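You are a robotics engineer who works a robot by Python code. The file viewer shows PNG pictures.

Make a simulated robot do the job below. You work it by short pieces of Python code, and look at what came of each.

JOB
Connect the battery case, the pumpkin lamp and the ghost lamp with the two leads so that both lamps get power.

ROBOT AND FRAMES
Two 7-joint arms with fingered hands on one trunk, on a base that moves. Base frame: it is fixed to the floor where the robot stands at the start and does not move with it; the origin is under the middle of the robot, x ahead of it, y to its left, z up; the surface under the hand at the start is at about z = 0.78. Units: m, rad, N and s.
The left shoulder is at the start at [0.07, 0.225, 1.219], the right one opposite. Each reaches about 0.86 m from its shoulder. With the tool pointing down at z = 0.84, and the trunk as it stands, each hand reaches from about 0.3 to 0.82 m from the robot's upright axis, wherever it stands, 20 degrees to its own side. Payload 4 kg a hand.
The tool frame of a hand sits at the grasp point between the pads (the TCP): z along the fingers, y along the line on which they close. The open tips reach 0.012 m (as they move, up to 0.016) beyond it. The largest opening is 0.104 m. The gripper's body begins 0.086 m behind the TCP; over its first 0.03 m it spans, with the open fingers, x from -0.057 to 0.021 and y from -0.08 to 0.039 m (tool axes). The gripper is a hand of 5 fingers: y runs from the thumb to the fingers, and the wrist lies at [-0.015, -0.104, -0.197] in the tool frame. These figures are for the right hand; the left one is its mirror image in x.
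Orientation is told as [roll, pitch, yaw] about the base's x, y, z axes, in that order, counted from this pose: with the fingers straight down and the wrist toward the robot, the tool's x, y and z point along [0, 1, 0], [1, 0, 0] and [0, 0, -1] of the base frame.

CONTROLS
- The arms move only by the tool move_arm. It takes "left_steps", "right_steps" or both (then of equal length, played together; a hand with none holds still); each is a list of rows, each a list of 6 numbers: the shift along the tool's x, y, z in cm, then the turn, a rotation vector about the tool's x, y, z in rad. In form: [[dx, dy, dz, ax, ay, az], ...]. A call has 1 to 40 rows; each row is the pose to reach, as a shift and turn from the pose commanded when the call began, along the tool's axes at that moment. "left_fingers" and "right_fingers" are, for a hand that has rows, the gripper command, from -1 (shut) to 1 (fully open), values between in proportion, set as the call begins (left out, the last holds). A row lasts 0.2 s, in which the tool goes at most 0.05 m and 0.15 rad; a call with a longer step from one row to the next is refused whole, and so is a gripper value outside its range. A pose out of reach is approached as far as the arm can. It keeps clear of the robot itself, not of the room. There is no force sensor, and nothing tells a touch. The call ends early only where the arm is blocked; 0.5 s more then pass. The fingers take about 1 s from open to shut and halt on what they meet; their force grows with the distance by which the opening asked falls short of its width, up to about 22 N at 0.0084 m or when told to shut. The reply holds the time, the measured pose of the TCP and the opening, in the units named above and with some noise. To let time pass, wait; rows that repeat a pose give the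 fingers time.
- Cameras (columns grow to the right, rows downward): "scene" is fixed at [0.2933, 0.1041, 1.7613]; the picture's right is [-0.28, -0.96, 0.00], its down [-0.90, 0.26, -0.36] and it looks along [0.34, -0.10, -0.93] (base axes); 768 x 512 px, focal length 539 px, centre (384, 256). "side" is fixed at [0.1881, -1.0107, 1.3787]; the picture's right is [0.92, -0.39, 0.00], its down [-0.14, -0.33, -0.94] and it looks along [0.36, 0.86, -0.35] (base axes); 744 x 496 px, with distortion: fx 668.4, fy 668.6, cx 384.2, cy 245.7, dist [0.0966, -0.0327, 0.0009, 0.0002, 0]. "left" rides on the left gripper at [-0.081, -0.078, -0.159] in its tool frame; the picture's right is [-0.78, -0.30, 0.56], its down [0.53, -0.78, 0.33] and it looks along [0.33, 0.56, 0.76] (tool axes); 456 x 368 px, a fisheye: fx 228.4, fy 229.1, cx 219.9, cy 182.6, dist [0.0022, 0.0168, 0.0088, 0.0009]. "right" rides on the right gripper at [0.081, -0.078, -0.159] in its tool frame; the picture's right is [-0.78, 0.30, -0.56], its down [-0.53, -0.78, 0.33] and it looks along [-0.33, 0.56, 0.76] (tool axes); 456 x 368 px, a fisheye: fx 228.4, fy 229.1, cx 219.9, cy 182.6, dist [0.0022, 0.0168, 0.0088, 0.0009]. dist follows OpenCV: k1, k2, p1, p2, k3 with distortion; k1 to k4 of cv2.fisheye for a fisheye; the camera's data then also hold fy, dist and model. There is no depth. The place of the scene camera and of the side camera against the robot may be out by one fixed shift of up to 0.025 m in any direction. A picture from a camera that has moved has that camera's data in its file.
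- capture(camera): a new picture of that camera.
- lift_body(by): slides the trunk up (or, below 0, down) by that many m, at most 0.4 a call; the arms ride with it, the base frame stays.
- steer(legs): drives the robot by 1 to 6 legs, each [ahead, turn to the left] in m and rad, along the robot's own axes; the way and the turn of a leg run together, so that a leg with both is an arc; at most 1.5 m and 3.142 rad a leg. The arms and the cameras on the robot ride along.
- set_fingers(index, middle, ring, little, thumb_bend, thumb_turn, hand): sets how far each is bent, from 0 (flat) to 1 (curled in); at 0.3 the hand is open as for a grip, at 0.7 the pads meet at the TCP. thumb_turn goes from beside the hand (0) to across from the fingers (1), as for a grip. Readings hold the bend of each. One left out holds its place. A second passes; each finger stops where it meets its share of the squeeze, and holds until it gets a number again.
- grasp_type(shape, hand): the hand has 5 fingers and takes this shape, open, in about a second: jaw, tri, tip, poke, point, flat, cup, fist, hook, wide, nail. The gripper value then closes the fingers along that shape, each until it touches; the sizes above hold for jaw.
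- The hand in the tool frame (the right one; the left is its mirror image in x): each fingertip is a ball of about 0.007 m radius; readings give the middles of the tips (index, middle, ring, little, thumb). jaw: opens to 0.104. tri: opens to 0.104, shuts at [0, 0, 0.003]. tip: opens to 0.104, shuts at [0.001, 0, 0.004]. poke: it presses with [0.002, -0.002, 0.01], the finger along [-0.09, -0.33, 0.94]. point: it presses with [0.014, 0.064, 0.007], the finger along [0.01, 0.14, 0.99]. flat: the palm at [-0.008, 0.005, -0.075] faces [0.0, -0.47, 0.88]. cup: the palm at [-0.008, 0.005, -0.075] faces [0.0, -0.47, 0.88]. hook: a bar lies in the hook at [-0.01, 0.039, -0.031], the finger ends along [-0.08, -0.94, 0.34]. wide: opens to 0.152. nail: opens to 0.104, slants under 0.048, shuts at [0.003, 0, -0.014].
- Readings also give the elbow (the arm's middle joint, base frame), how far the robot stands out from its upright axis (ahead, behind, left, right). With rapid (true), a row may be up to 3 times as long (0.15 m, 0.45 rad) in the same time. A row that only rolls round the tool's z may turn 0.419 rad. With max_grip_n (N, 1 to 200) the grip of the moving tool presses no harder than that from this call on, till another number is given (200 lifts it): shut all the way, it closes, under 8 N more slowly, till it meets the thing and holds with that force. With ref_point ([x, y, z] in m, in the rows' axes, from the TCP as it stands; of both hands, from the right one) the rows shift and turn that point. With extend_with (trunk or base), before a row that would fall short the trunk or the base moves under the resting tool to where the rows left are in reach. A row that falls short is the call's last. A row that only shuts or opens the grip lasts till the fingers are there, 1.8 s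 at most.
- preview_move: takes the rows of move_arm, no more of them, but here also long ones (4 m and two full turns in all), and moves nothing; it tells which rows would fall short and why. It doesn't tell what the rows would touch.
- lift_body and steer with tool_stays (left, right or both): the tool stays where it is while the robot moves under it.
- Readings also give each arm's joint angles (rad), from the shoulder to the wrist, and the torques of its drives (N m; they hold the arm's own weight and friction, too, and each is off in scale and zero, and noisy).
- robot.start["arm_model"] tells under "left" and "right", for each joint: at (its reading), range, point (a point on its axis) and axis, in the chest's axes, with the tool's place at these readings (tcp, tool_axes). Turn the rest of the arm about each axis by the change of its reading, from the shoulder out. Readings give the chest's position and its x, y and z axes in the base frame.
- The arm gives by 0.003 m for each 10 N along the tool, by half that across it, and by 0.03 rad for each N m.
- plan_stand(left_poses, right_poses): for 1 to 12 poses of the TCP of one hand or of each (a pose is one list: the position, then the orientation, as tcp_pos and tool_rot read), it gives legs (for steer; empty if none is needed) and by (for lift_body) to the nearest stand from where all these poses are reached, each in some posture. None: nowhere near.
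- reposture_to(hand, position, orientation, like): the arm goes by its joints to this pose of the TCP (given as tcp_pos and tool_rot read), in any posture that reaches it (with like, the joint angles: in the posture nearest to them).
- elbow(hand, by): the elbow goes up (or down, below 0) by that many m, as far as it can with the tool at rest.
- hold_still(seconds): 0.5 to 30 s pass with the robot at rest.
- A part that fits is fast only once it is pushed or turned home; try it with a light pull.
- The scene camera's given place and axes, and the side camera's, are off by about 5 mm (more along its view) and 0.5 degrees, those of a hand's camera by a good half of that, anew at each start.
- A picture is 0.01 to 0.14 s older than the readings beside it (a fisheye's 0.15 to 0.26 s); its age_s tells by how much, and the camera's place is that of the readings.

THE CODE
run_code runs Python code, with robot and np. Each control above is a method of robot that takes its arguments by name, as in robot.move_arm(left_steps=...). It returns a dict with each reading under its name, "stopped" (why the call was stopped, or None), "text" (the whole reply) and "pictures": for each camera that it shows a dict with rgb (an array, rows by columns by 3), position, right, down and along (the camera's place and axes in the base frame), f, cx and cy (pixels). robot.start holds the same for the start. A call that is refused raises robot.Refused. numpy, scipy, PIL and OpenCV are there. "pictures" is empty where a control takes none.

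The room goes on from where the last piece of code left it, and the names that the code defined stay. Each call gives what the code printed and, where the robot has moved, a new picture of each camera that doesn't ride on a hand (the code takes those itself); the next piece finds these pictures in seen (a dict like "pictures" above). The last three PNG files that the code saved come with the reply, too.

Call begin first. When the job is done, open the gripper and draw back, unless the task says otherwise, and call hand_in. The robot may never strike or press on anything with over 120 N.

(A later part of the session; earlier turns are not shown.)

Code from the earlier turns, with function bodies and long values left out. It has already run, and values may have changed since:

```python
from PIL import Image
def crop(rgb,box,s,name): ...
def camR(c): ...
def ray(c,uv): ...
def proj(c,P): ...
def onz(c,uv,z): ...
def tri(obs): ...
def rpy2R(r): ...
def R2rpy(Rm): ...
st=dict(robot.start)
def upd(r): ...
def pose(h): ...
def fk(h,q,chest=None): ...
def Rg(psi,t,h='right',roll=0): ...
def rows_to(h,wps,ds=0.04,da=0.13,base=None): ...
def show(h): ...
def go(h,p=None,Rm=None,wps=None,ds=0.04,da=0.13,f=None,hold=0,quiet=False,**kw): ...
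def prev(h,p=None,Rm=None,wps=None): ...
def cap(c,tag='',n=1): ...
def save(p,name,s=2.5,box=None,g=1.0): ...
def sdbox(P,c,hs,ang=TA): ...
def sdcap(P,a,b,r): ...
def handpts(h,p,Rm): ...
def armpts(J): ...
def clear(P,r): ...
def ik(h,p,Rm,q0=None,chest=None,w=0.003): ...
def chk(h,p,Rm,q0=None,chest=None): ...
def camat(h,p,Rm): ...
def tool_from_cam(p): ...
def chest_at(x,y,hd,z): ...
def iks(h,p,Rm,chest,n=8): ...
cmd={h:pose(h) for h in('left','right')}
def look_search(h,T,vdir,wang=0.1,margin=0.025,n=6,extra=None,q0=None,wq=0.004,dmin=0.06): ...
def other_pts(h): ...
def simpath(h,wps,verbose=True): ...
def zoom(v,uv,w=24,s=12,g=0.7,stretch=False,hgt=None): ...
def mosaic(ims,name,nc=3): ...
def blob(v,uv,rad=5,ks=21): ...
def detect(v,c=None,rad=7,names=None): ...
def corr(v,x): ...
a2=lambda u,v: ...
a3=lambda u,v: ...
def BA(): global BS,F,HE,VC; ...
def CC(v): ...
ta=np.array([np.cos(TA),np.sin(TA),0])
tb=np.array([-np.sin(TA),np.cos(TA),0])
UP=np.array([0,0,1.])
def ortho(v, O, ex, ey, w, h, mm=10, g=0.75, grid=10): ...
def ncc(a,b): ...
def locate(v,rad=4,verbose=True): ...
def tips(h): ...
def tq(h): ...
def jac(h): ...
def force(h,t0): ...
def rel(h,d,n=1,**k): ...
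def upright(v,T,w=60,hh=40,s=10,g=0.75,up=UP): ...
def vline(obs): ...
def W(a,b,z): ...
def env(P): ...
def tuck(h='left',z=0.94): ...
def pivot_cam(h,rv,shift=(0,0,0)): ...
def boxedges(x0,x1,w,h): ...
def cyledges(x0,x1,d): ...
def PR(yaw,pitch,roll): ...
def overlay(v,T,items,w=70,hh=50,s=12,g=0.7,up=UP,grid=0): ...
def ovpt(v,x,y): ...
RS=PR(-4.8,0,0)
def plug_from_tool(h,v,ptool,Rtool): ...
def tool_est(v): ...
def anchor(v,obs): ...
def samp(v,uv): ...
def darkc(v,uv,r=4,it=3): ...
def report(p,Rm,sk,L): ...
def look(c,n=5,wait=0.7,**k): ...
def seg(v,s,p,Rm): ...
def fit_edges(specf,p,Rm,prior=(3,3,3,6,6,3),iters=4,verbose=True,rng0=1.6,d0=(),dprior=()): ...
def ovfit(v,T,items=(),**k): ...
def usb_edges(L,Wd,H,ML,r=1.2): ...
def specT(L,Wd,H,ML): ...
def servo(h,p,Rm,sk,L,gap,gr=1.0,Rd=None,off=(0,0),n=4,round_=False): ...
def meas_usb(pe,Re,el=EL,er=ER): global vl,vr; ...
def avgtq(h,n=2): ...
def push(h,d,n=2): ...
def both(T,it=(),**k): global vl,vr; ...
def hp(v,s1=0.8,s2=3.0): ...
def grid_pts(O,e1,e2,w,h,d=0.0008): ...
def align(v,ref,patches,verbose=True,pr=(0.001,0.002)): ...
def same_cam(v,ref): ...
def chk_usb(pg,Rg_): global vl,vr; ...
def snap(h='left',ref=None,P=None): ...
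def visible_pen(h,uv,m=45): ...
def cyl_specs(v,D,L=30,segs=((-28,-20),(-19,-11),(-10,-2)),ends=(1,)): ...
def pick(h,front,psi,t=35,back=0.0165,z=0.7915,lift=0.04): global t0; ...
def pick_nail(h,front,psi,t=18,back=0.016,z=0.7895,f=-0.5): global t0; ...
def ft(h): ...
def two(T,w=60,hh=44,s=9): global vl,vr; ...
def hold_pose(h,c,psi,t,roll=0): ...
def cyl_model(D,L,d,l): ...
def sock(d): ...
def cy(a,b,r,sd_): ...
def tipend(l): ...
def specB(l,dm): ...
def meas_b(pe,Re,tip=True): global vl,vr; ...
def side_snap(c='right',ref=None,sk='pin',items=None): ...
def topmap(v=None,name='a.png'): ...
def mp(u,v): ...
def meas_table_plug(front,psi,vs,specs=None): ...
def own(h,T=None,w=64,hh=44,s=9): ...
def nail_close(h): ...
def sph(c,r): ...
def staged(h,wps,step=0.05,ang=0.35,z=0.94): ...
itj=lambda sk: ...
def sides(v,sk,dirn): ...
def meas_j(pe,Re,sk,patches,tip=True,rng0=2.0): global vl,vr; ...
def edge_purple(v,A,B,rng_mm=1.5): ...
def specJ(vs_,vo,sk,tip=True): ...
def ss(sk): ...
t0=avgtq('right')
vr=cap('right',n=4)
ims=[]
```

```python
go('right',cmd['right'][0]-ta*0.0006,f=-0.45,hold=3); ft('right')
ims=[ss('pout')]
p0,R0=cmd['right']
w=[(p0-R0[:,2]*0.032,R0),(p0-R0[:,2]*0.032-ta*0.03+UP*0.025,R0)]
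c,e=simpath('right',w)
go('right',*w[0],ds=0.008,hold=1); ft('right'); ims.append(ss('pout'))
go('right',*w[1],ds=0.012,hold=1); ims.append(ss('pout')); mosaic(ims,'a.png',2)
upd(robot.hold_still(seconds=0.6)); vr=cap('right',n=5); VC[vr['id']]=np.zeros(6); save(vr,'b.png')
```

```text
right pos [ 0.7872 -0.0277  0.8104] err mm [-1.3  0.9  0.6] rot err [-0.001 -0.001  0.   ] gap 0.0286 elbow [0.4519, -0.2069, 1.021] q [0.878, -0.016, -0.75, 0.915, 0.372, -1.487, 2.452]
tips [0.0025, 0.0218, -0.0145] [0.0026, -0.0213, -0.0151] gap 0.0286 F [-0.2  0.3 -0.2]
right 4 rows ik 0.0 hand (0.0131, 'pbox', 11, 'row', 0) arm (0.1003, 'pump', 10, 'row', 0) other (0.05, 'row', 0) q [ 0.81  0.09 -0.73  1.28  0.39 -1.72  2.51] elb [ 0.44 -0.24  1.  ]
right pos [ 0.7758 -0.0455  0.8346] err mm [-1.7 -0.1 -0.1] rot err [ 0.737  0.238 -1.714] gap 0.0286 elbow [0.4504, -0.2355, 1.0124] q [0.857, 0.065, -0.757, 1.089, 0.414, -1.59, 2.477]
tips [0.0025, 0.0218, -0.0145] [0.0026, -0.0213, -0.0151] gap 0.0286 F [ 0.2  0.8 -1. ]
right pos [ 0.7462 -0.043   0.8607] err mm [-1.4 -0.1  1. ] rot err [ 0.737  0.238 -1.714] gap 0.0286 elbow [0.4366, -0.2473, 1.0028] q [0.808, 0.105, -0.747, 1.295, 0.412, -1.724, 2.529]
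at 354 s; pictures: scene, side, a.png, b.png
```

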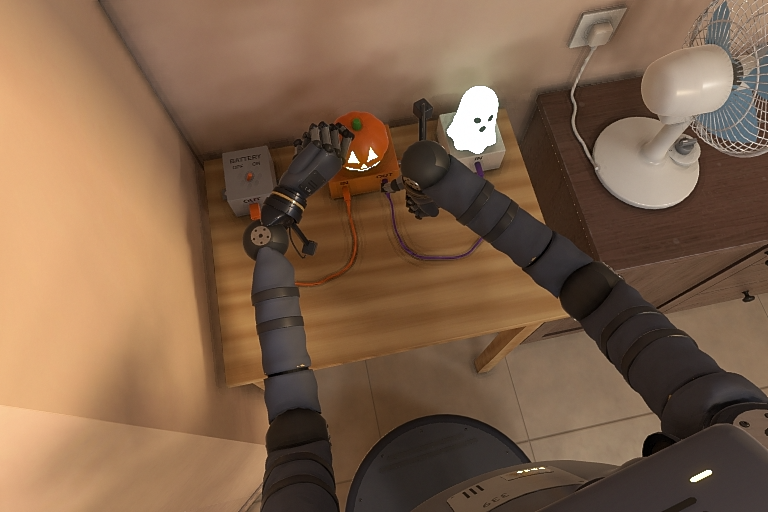

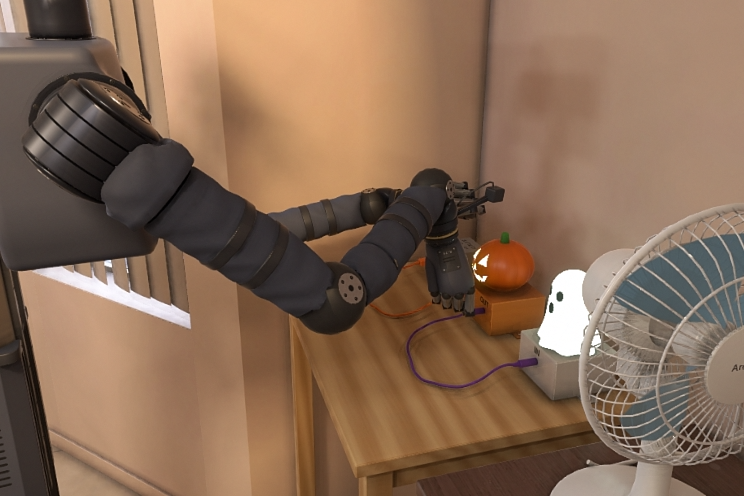

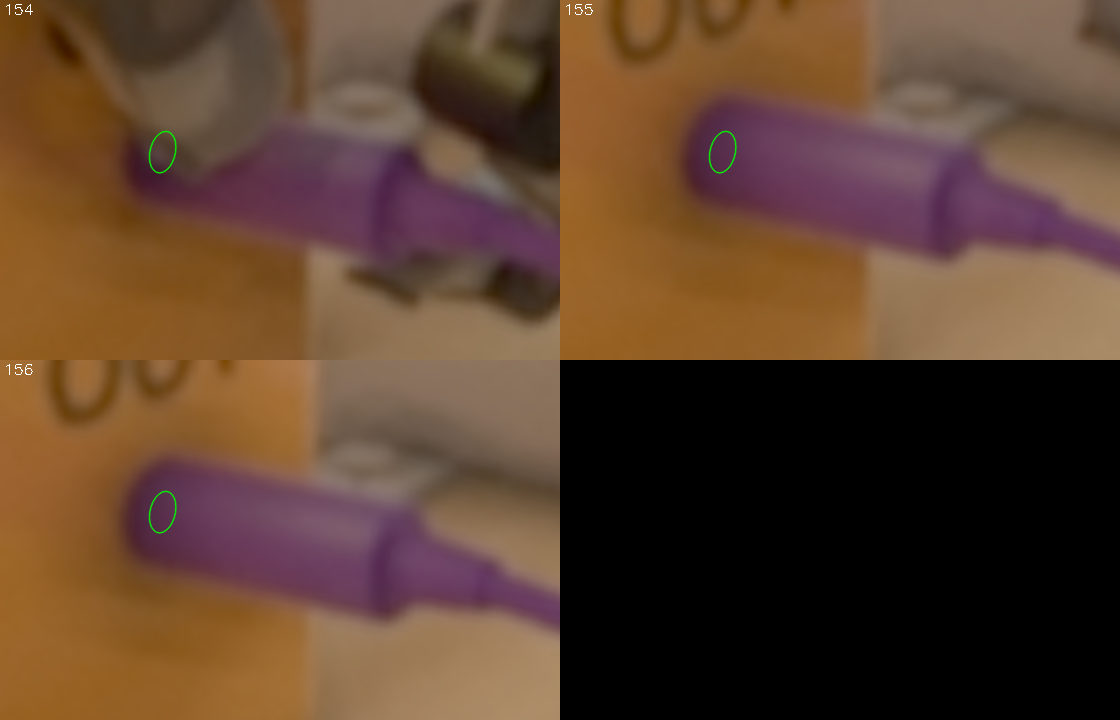

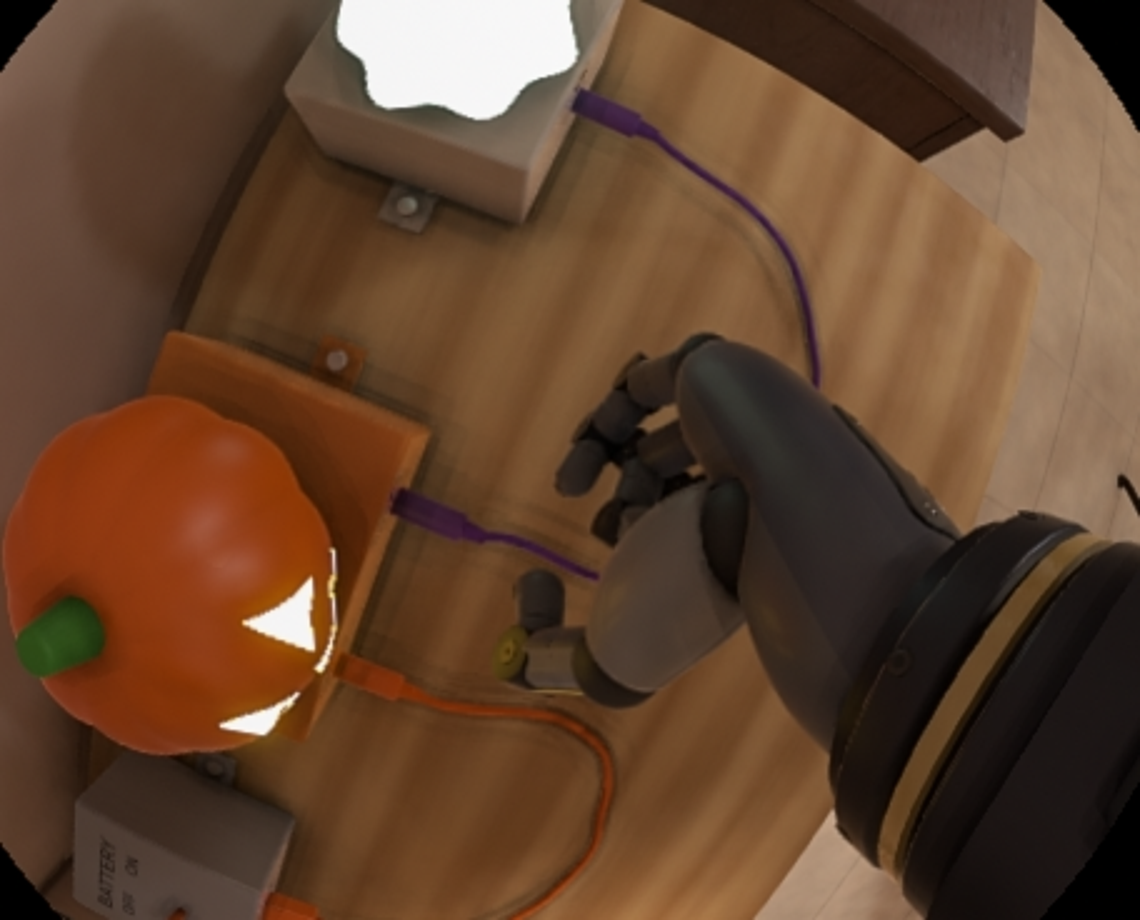

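```python
R0=np.array([[0,1,0],[1,0,0],[0,0,-1.]]).T
show('right'); show('left')
pr,Rr=cmd['right']
wr=[(pr-ta*0.04+UP*0.05,Rr),(np.array([0.60,-0.17,1.0]),Rg(25,25,'right',10))]
simpath('right',wr)
pl,Rl=cmd['left']
wl=[(pl+np.array([-0.02,0.0,0.05]),Rl),(np.array([0.75,0.12,1.06]),Rl),(np.array([0.67,0.18,1.09]),Rg(-30,46,'left'))]
simpath('left',wl)
```

```text
right pos [ 0.7466 -0.0429  0.8607] err mm [-1.  0.  1.] rot err [-0.001 -0.001  0.   ] gap 0.0286 elbow [0.4366, -0.2473, 1.0028] q [0.81, 0.103, -0.747, 1.293, 0.412, -1.723, 2.529]
left pos [0.8509 0.068  0.9739] err mm [ 1.1 -0.6 -1.7] rot err [-0.004  0.003  0.   ] gap 0.0291 elbow [0.3669, 0.227, 0.9382] q [0.501, 0.009, -0.087, 1.234, -1.471, 0.675, 0.501]
right 10 rows ik 0.0 hand (0.0658, 'pump', 14, 'row', 0) arm (0.0533, 'fan', 4, 'row', 9) other (0.085, 'row', 0) q [ 1.17  0.78 -1.24  2.28  0.76 -1.96  2.56] elb [ 0.42 -0.44  1.13]
left 28 rows ik 0.2325 hand (0.0512, 'left', 0, 'row', 5) arm (-0.093, 'left', 10, 'row', 27) other (0.072, 'row', 1) q [ 0.76 -0.35  1.09  2.17 -2.81  1.77  2.95] elb [0.41 0.13 1.  ]
at 354 s; pictures: none, as the robot has not moved
```

```python
for wr in ([(pr-ta*0.04+UP*0.05,Rr),(np.array([0.68,-0.07,0.97]),Rg(10,35,'right',15))],
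           [(pr-ta*0.04+UP*0.05,Rr),(np.array([0.68,-0.08,0.98]),Rg(20,46,'right',0))],
           [(pr-ta*0.04+UP*0.05,Rr),(np.array([0.66,-0.10,1.0]),Rg(25,55,'right',0))]):
    simpath('right',wr)
for d in ([-0.04,0.01,0.06],[-0.08,0.02,0.07],[-0.11,0.03,0.08]):
    simpath('left',[(pl+np.array([-0.01,0.0,0.03]),Rl),(pl+np.array(d),Rl)])
print({k:v for k,v in st.items() if 'base' in k or 'stand' in k or 'chest' in k})
```

```text
right 8 rows ik 0.0 hand (0.0658, 'pump', 14, 'row', 0) arm (0.105, 'fan', 4, 'row', 7) other (0.085, 'row', 0) q [ 1.15  0.38 -1.33  1.87  0.56 -1.96  2.89] elb [ 0.48 -0.33  1.09]
right 11 rows ik 0.0001 hand (0.0658, 'pump', 14, 'row', 0) arm (0.096, 'fan', 4, 'row', 10) other (0.085, 'row', 0) q [ 1.16  0.42 -1.5   1.99  0.23 -1.96  2.81] elb [ 0.47 -0.34  1.1 ]
right 11 rows ik 0.0 hand (0.0658, 'pump', 14, 'row', 0) arm (0.1174, 'fan', 4, 'row', 10) other (0.085, 'row', 0) q [ 0.79  0.51 -1.19  2.18 -0.17 -1.87  2.53] elb [ 0.41 -0.37  1.02]
left 4 rows ik 0.0 hand (0.0585, 'pump', 11, 'row', 0) arm (0.0568, 'left', 4, 'row', 3) other (0.07, 'row', 3) q [ 0.42  0.11 -0.15  1.57 -1.7   0.63  0.91] elb [0.34 0.26 0.93]
left 5 rows ik 0.0 hand (0.0585, 'pump', 11, 'row', 0) arm (0.0564, 'left', 5, 'row', 4) other (0.062, 'row', 4) q [ 0.32  0.15 -0.13  1.75 -1.78  0.64  1.04] elb [0.31 0.27 0.91]
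left 6 rows ik 0.0 hand (0.0585, 'pump', 11, 'row', 0) arm (0.0527, 'left', 6, 'row', 5) other (0.063, 'row', 4) q [ 0.25  0.17 -0.11  1.88 -1.83  0.67  1.13] elb [0.29 0.28 0.91]
{'stands out': [0.731, 0.27, 0.308, 0.322], 'chest position': [0.1193, -0.0006, 1.2178], 'chest axes': [[1.0, -0.0003, -0.0002], [0.0003, 1.0, 0.0], [0.0002, 0.0, 1.0]]}
at 354 s; pictures: none, as the robot has not moved
```

```python
go('left',wps=[(pl+np.array([-0.01,0.0,0.03]),Rl),(pl+np.array([-0.08,0.02,0.07]),Rl)],ds=0.015,hold=1)
wr=[(pr-ta*0.04+UP*0.05,Rr),(np.array([0.66,-0.10,1.0]),Rg(25,55,'right',0))]
c,e=simpath('right',wr); assert c>0.04
go('right',wps=wr,ds=0.018,da=0.08,hold=1)
r=upd(robot.steer(legs=[[-0.115,0]])); print(r['stopped'])
cmd['left']=pose('left'); cmd['right']=pose('right'); show('left'); show('right')
print(clear(*handpts('left',*pose('left'))),clear(*handpts('right',*pose('right'))),clear(*armpts(fk('left',st['left_joint angles'])[2])))
```

```text
left pos [0.7701 0.0884 1.0451] err mm [ 0.3 -0.2 -0.5] rot err [-0.006  0.003 -0.002] gap 0.0291 elbow [0.3205, 0.3367, 0.9368] q [0.379, 0.365, -0.354, 1.747, -1.648, 0.401, 1.103]
right 11 rows ik 0.0 hand (0.0658, 'pump', 14, 'row', 0) arm (0.1186, 'fan', 4, 'row', 10) other (0.068, 'row', 0) q [ 0.79  0.51 -1.18  2.18 -0.18 -1.86  2.53] elb [ 0.4  -0.37  1.02]
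right pos [ 0.657  -0.099   1.0018] err mm [-3.   1.   1.8] rot err [ 0.     0.002 -0.001] gap 0.0286 elbow [0.4082, -0.3727, 1.0237] q [0.822, 0.52, -1.216, 2.185, -0.152, -1.874, 2.562]
None
left pos [0.6537 0.0875 1.0468] err mm [0. 0. 0.] rot err [0. 0. 0.] gap 0.0291 elbow [0.2068, 0.3383, 0.9378] q [0.382, 0.367, -0.354, 1.751, -1.655, 0.403, 1.108]
right pos [ 0.5425 -0.0991  1.0004] err mm [0. 0. 0.] rot err [0. 0. 0.] gap 0.0286 elbow [0.2959, -0.3703, 1.0216] q [0.822, 0.52, -1.216, 2.183, -0.155, -1.873, 2.564]
(0.0914, 'left', 0) (0.2008, 'table', 10) (0.0545, 'left', 8)
at 361 s; pictures: scene, side
```

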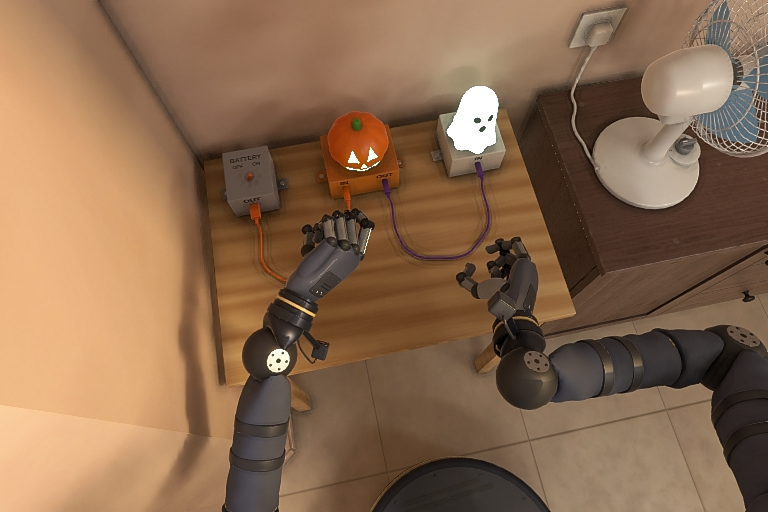

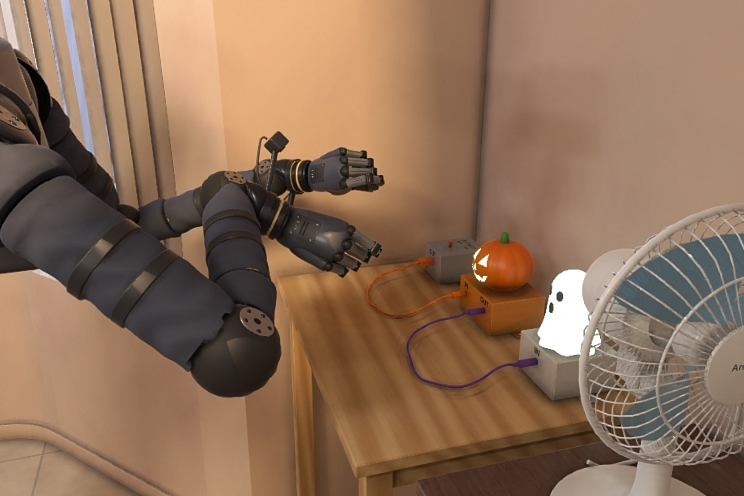

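```python
z=[[0]*6]*3
r=upd(robot.move_arm(left_steps=z,right_steps=z,left_fingers=1,right_fingers=1)); print(r['stopped'])
upd(robot.hold_still(seconds=5))
show('left'); show('right')
P,rad=armpts(fk('left',[0.379,0.365,-0.354,1.747,-1.648,0.401,1.103])[2]); print('left arm clearance before backing',[clear(P+[d,0,0],rad) for d in (0.115,0.08,0.04,0)])
v=cap('scene',n=4); s=cap('side',n=4); vr=cap('right',n=5)
Image.fromarray(np.clip(v['rgb'],0,255).astype(np.uint8)[70:300,200:540]).resize((1360,920),Image.BICUBIC).save('a.png')
Image.fromarray(np.clip(s['rgb'],0,255).astype(np.uint8)[215:415,345:625]).resize((1260,900),Image.BICUBIC).save('b.png')
save(vr,'c.png')
```

```text
None
left pos [0.6552 0.088  1.0464] err mm [ 1.5  0.5 -0.4] rot err [0. 0. 0.] gap 0.0913 elbow [0.2068, 0.3383, 0.9378] q [0.382, 0.367, -0.354, 1.751, -1.655, 0.403, 1.108]
right pos [ 0.5431 -0.0973  1.0008] err mm [0.6 1.8 0.4] rot err [0. 0. 0.] gap 0.0964 elbow [0.2954, -0.3739, 1.0224] q [0.822, 0.52, -1.216, 2.183, -0.155, -1.873, 2.564]
left arm clearance before backing [(0.0138, 'left', 5), (0.0172, 'left', 6), (0.0357, 'left', 7), (0.0543, 'left', 8)]
at 380 s; pictures: scene, side, a.png, b.png, c.png
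```

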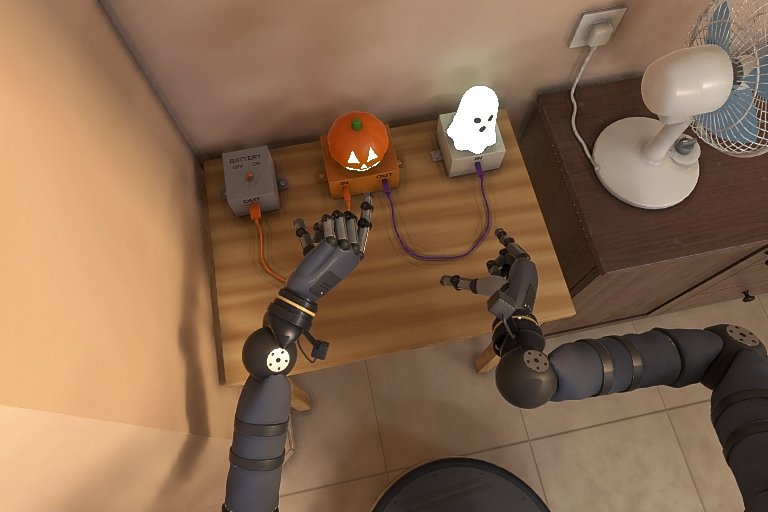

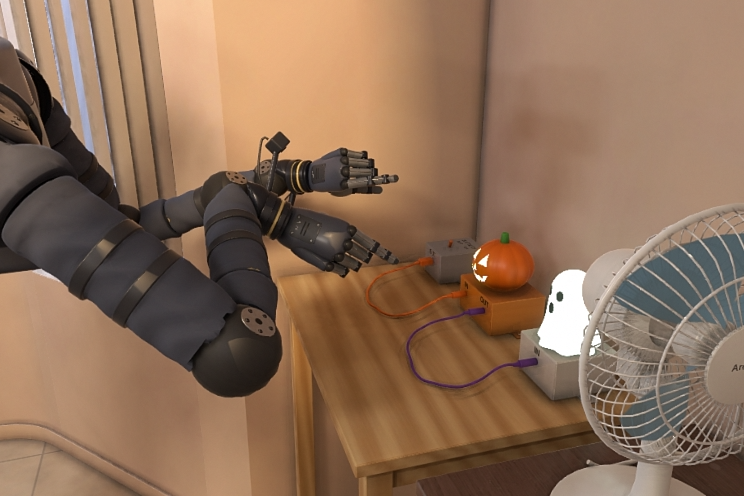

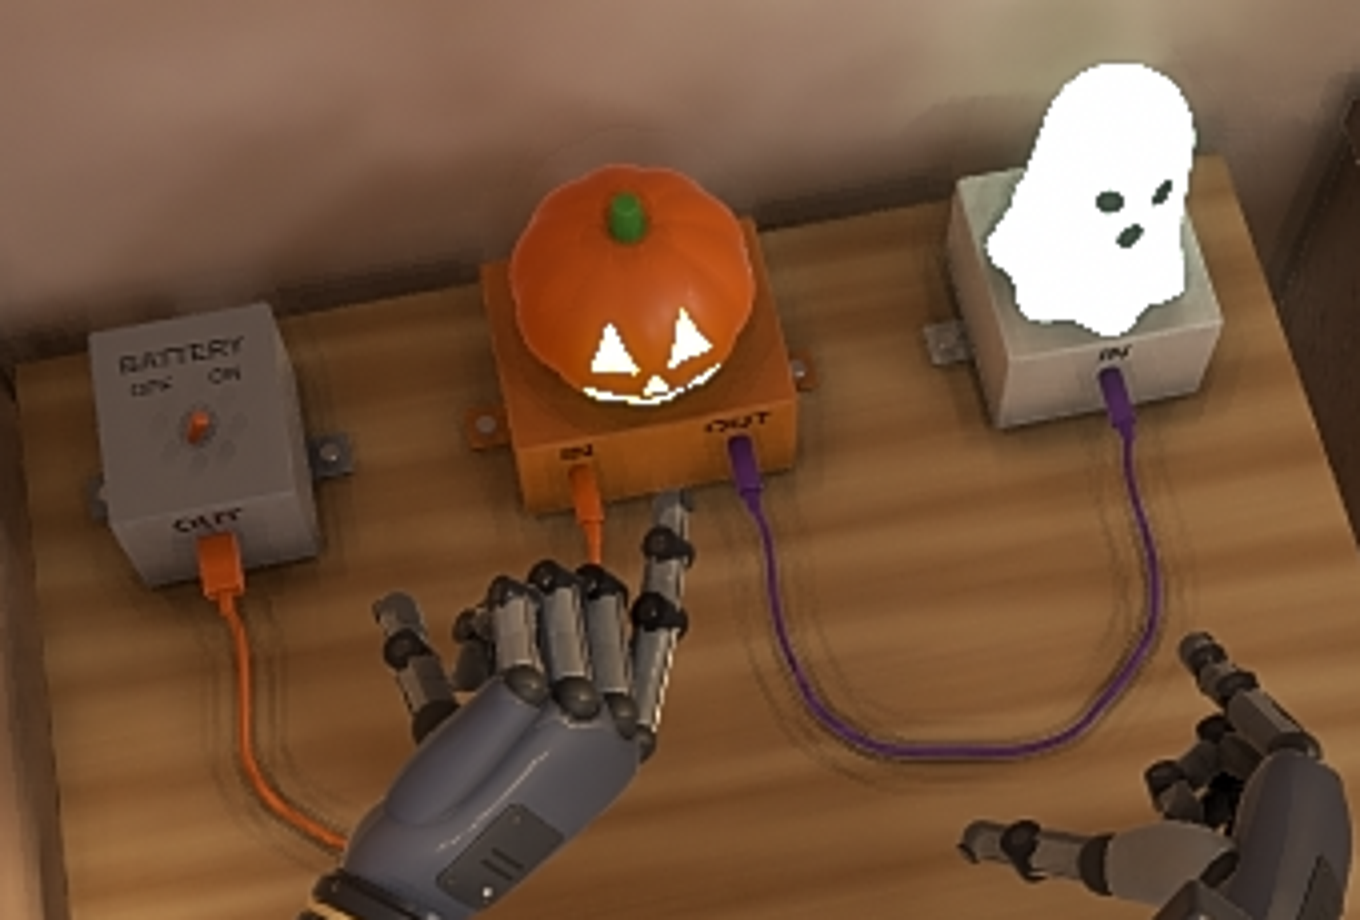

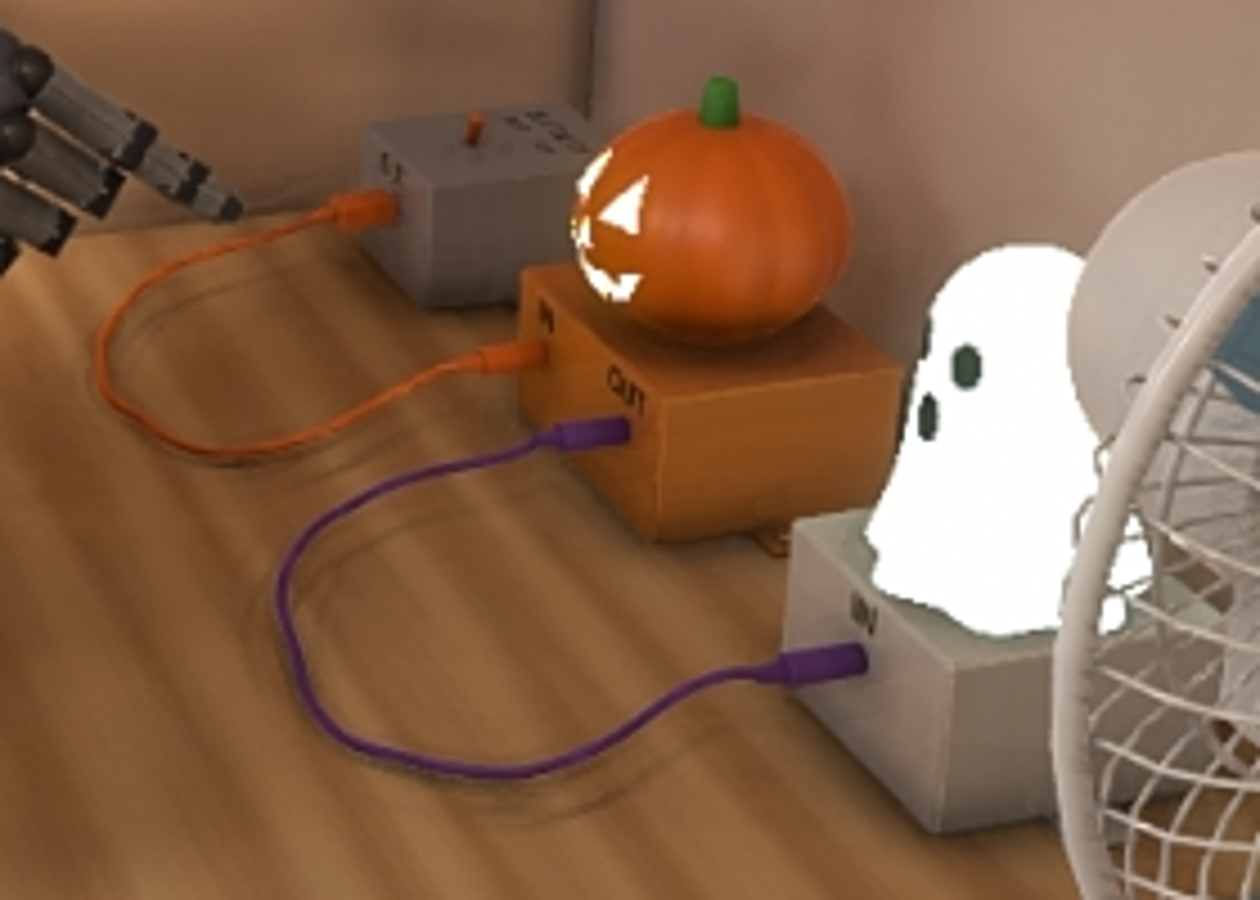

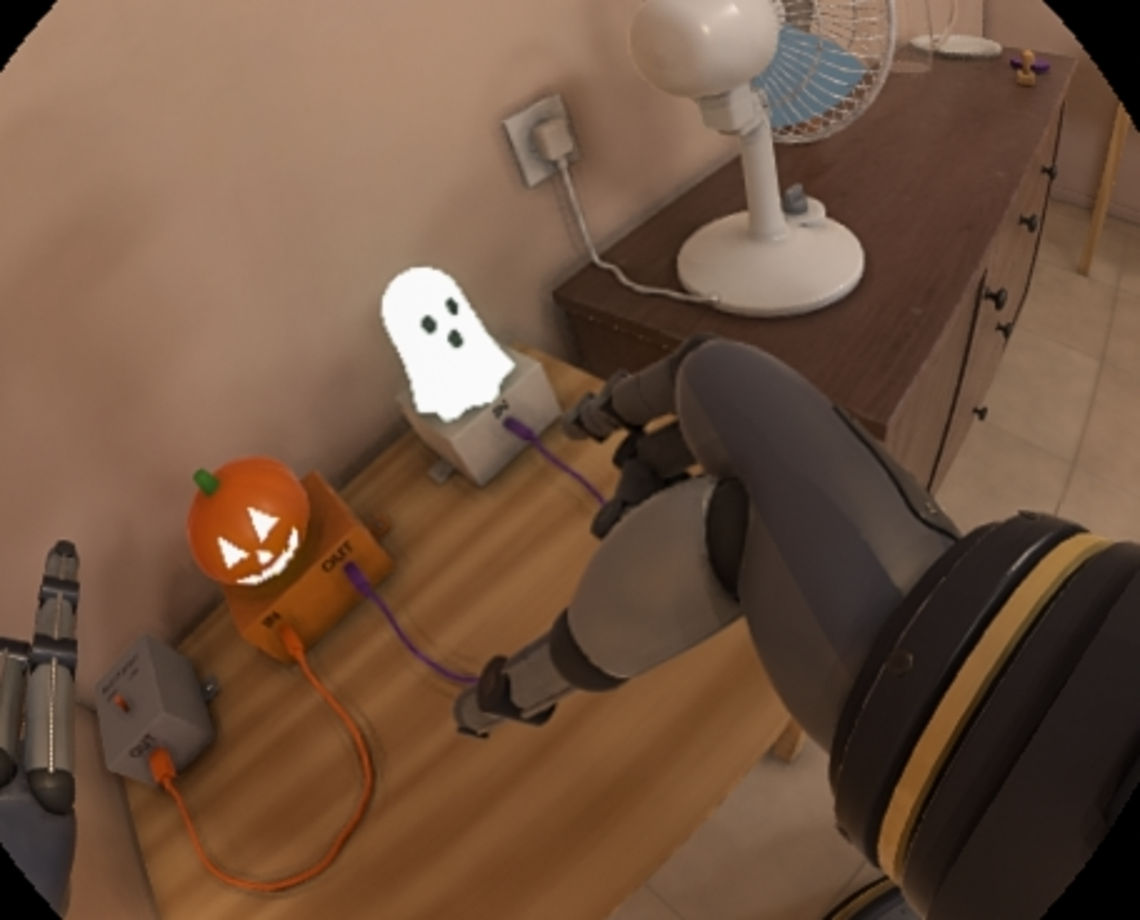

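Request:
hand_in()

```text
Handed in.
```

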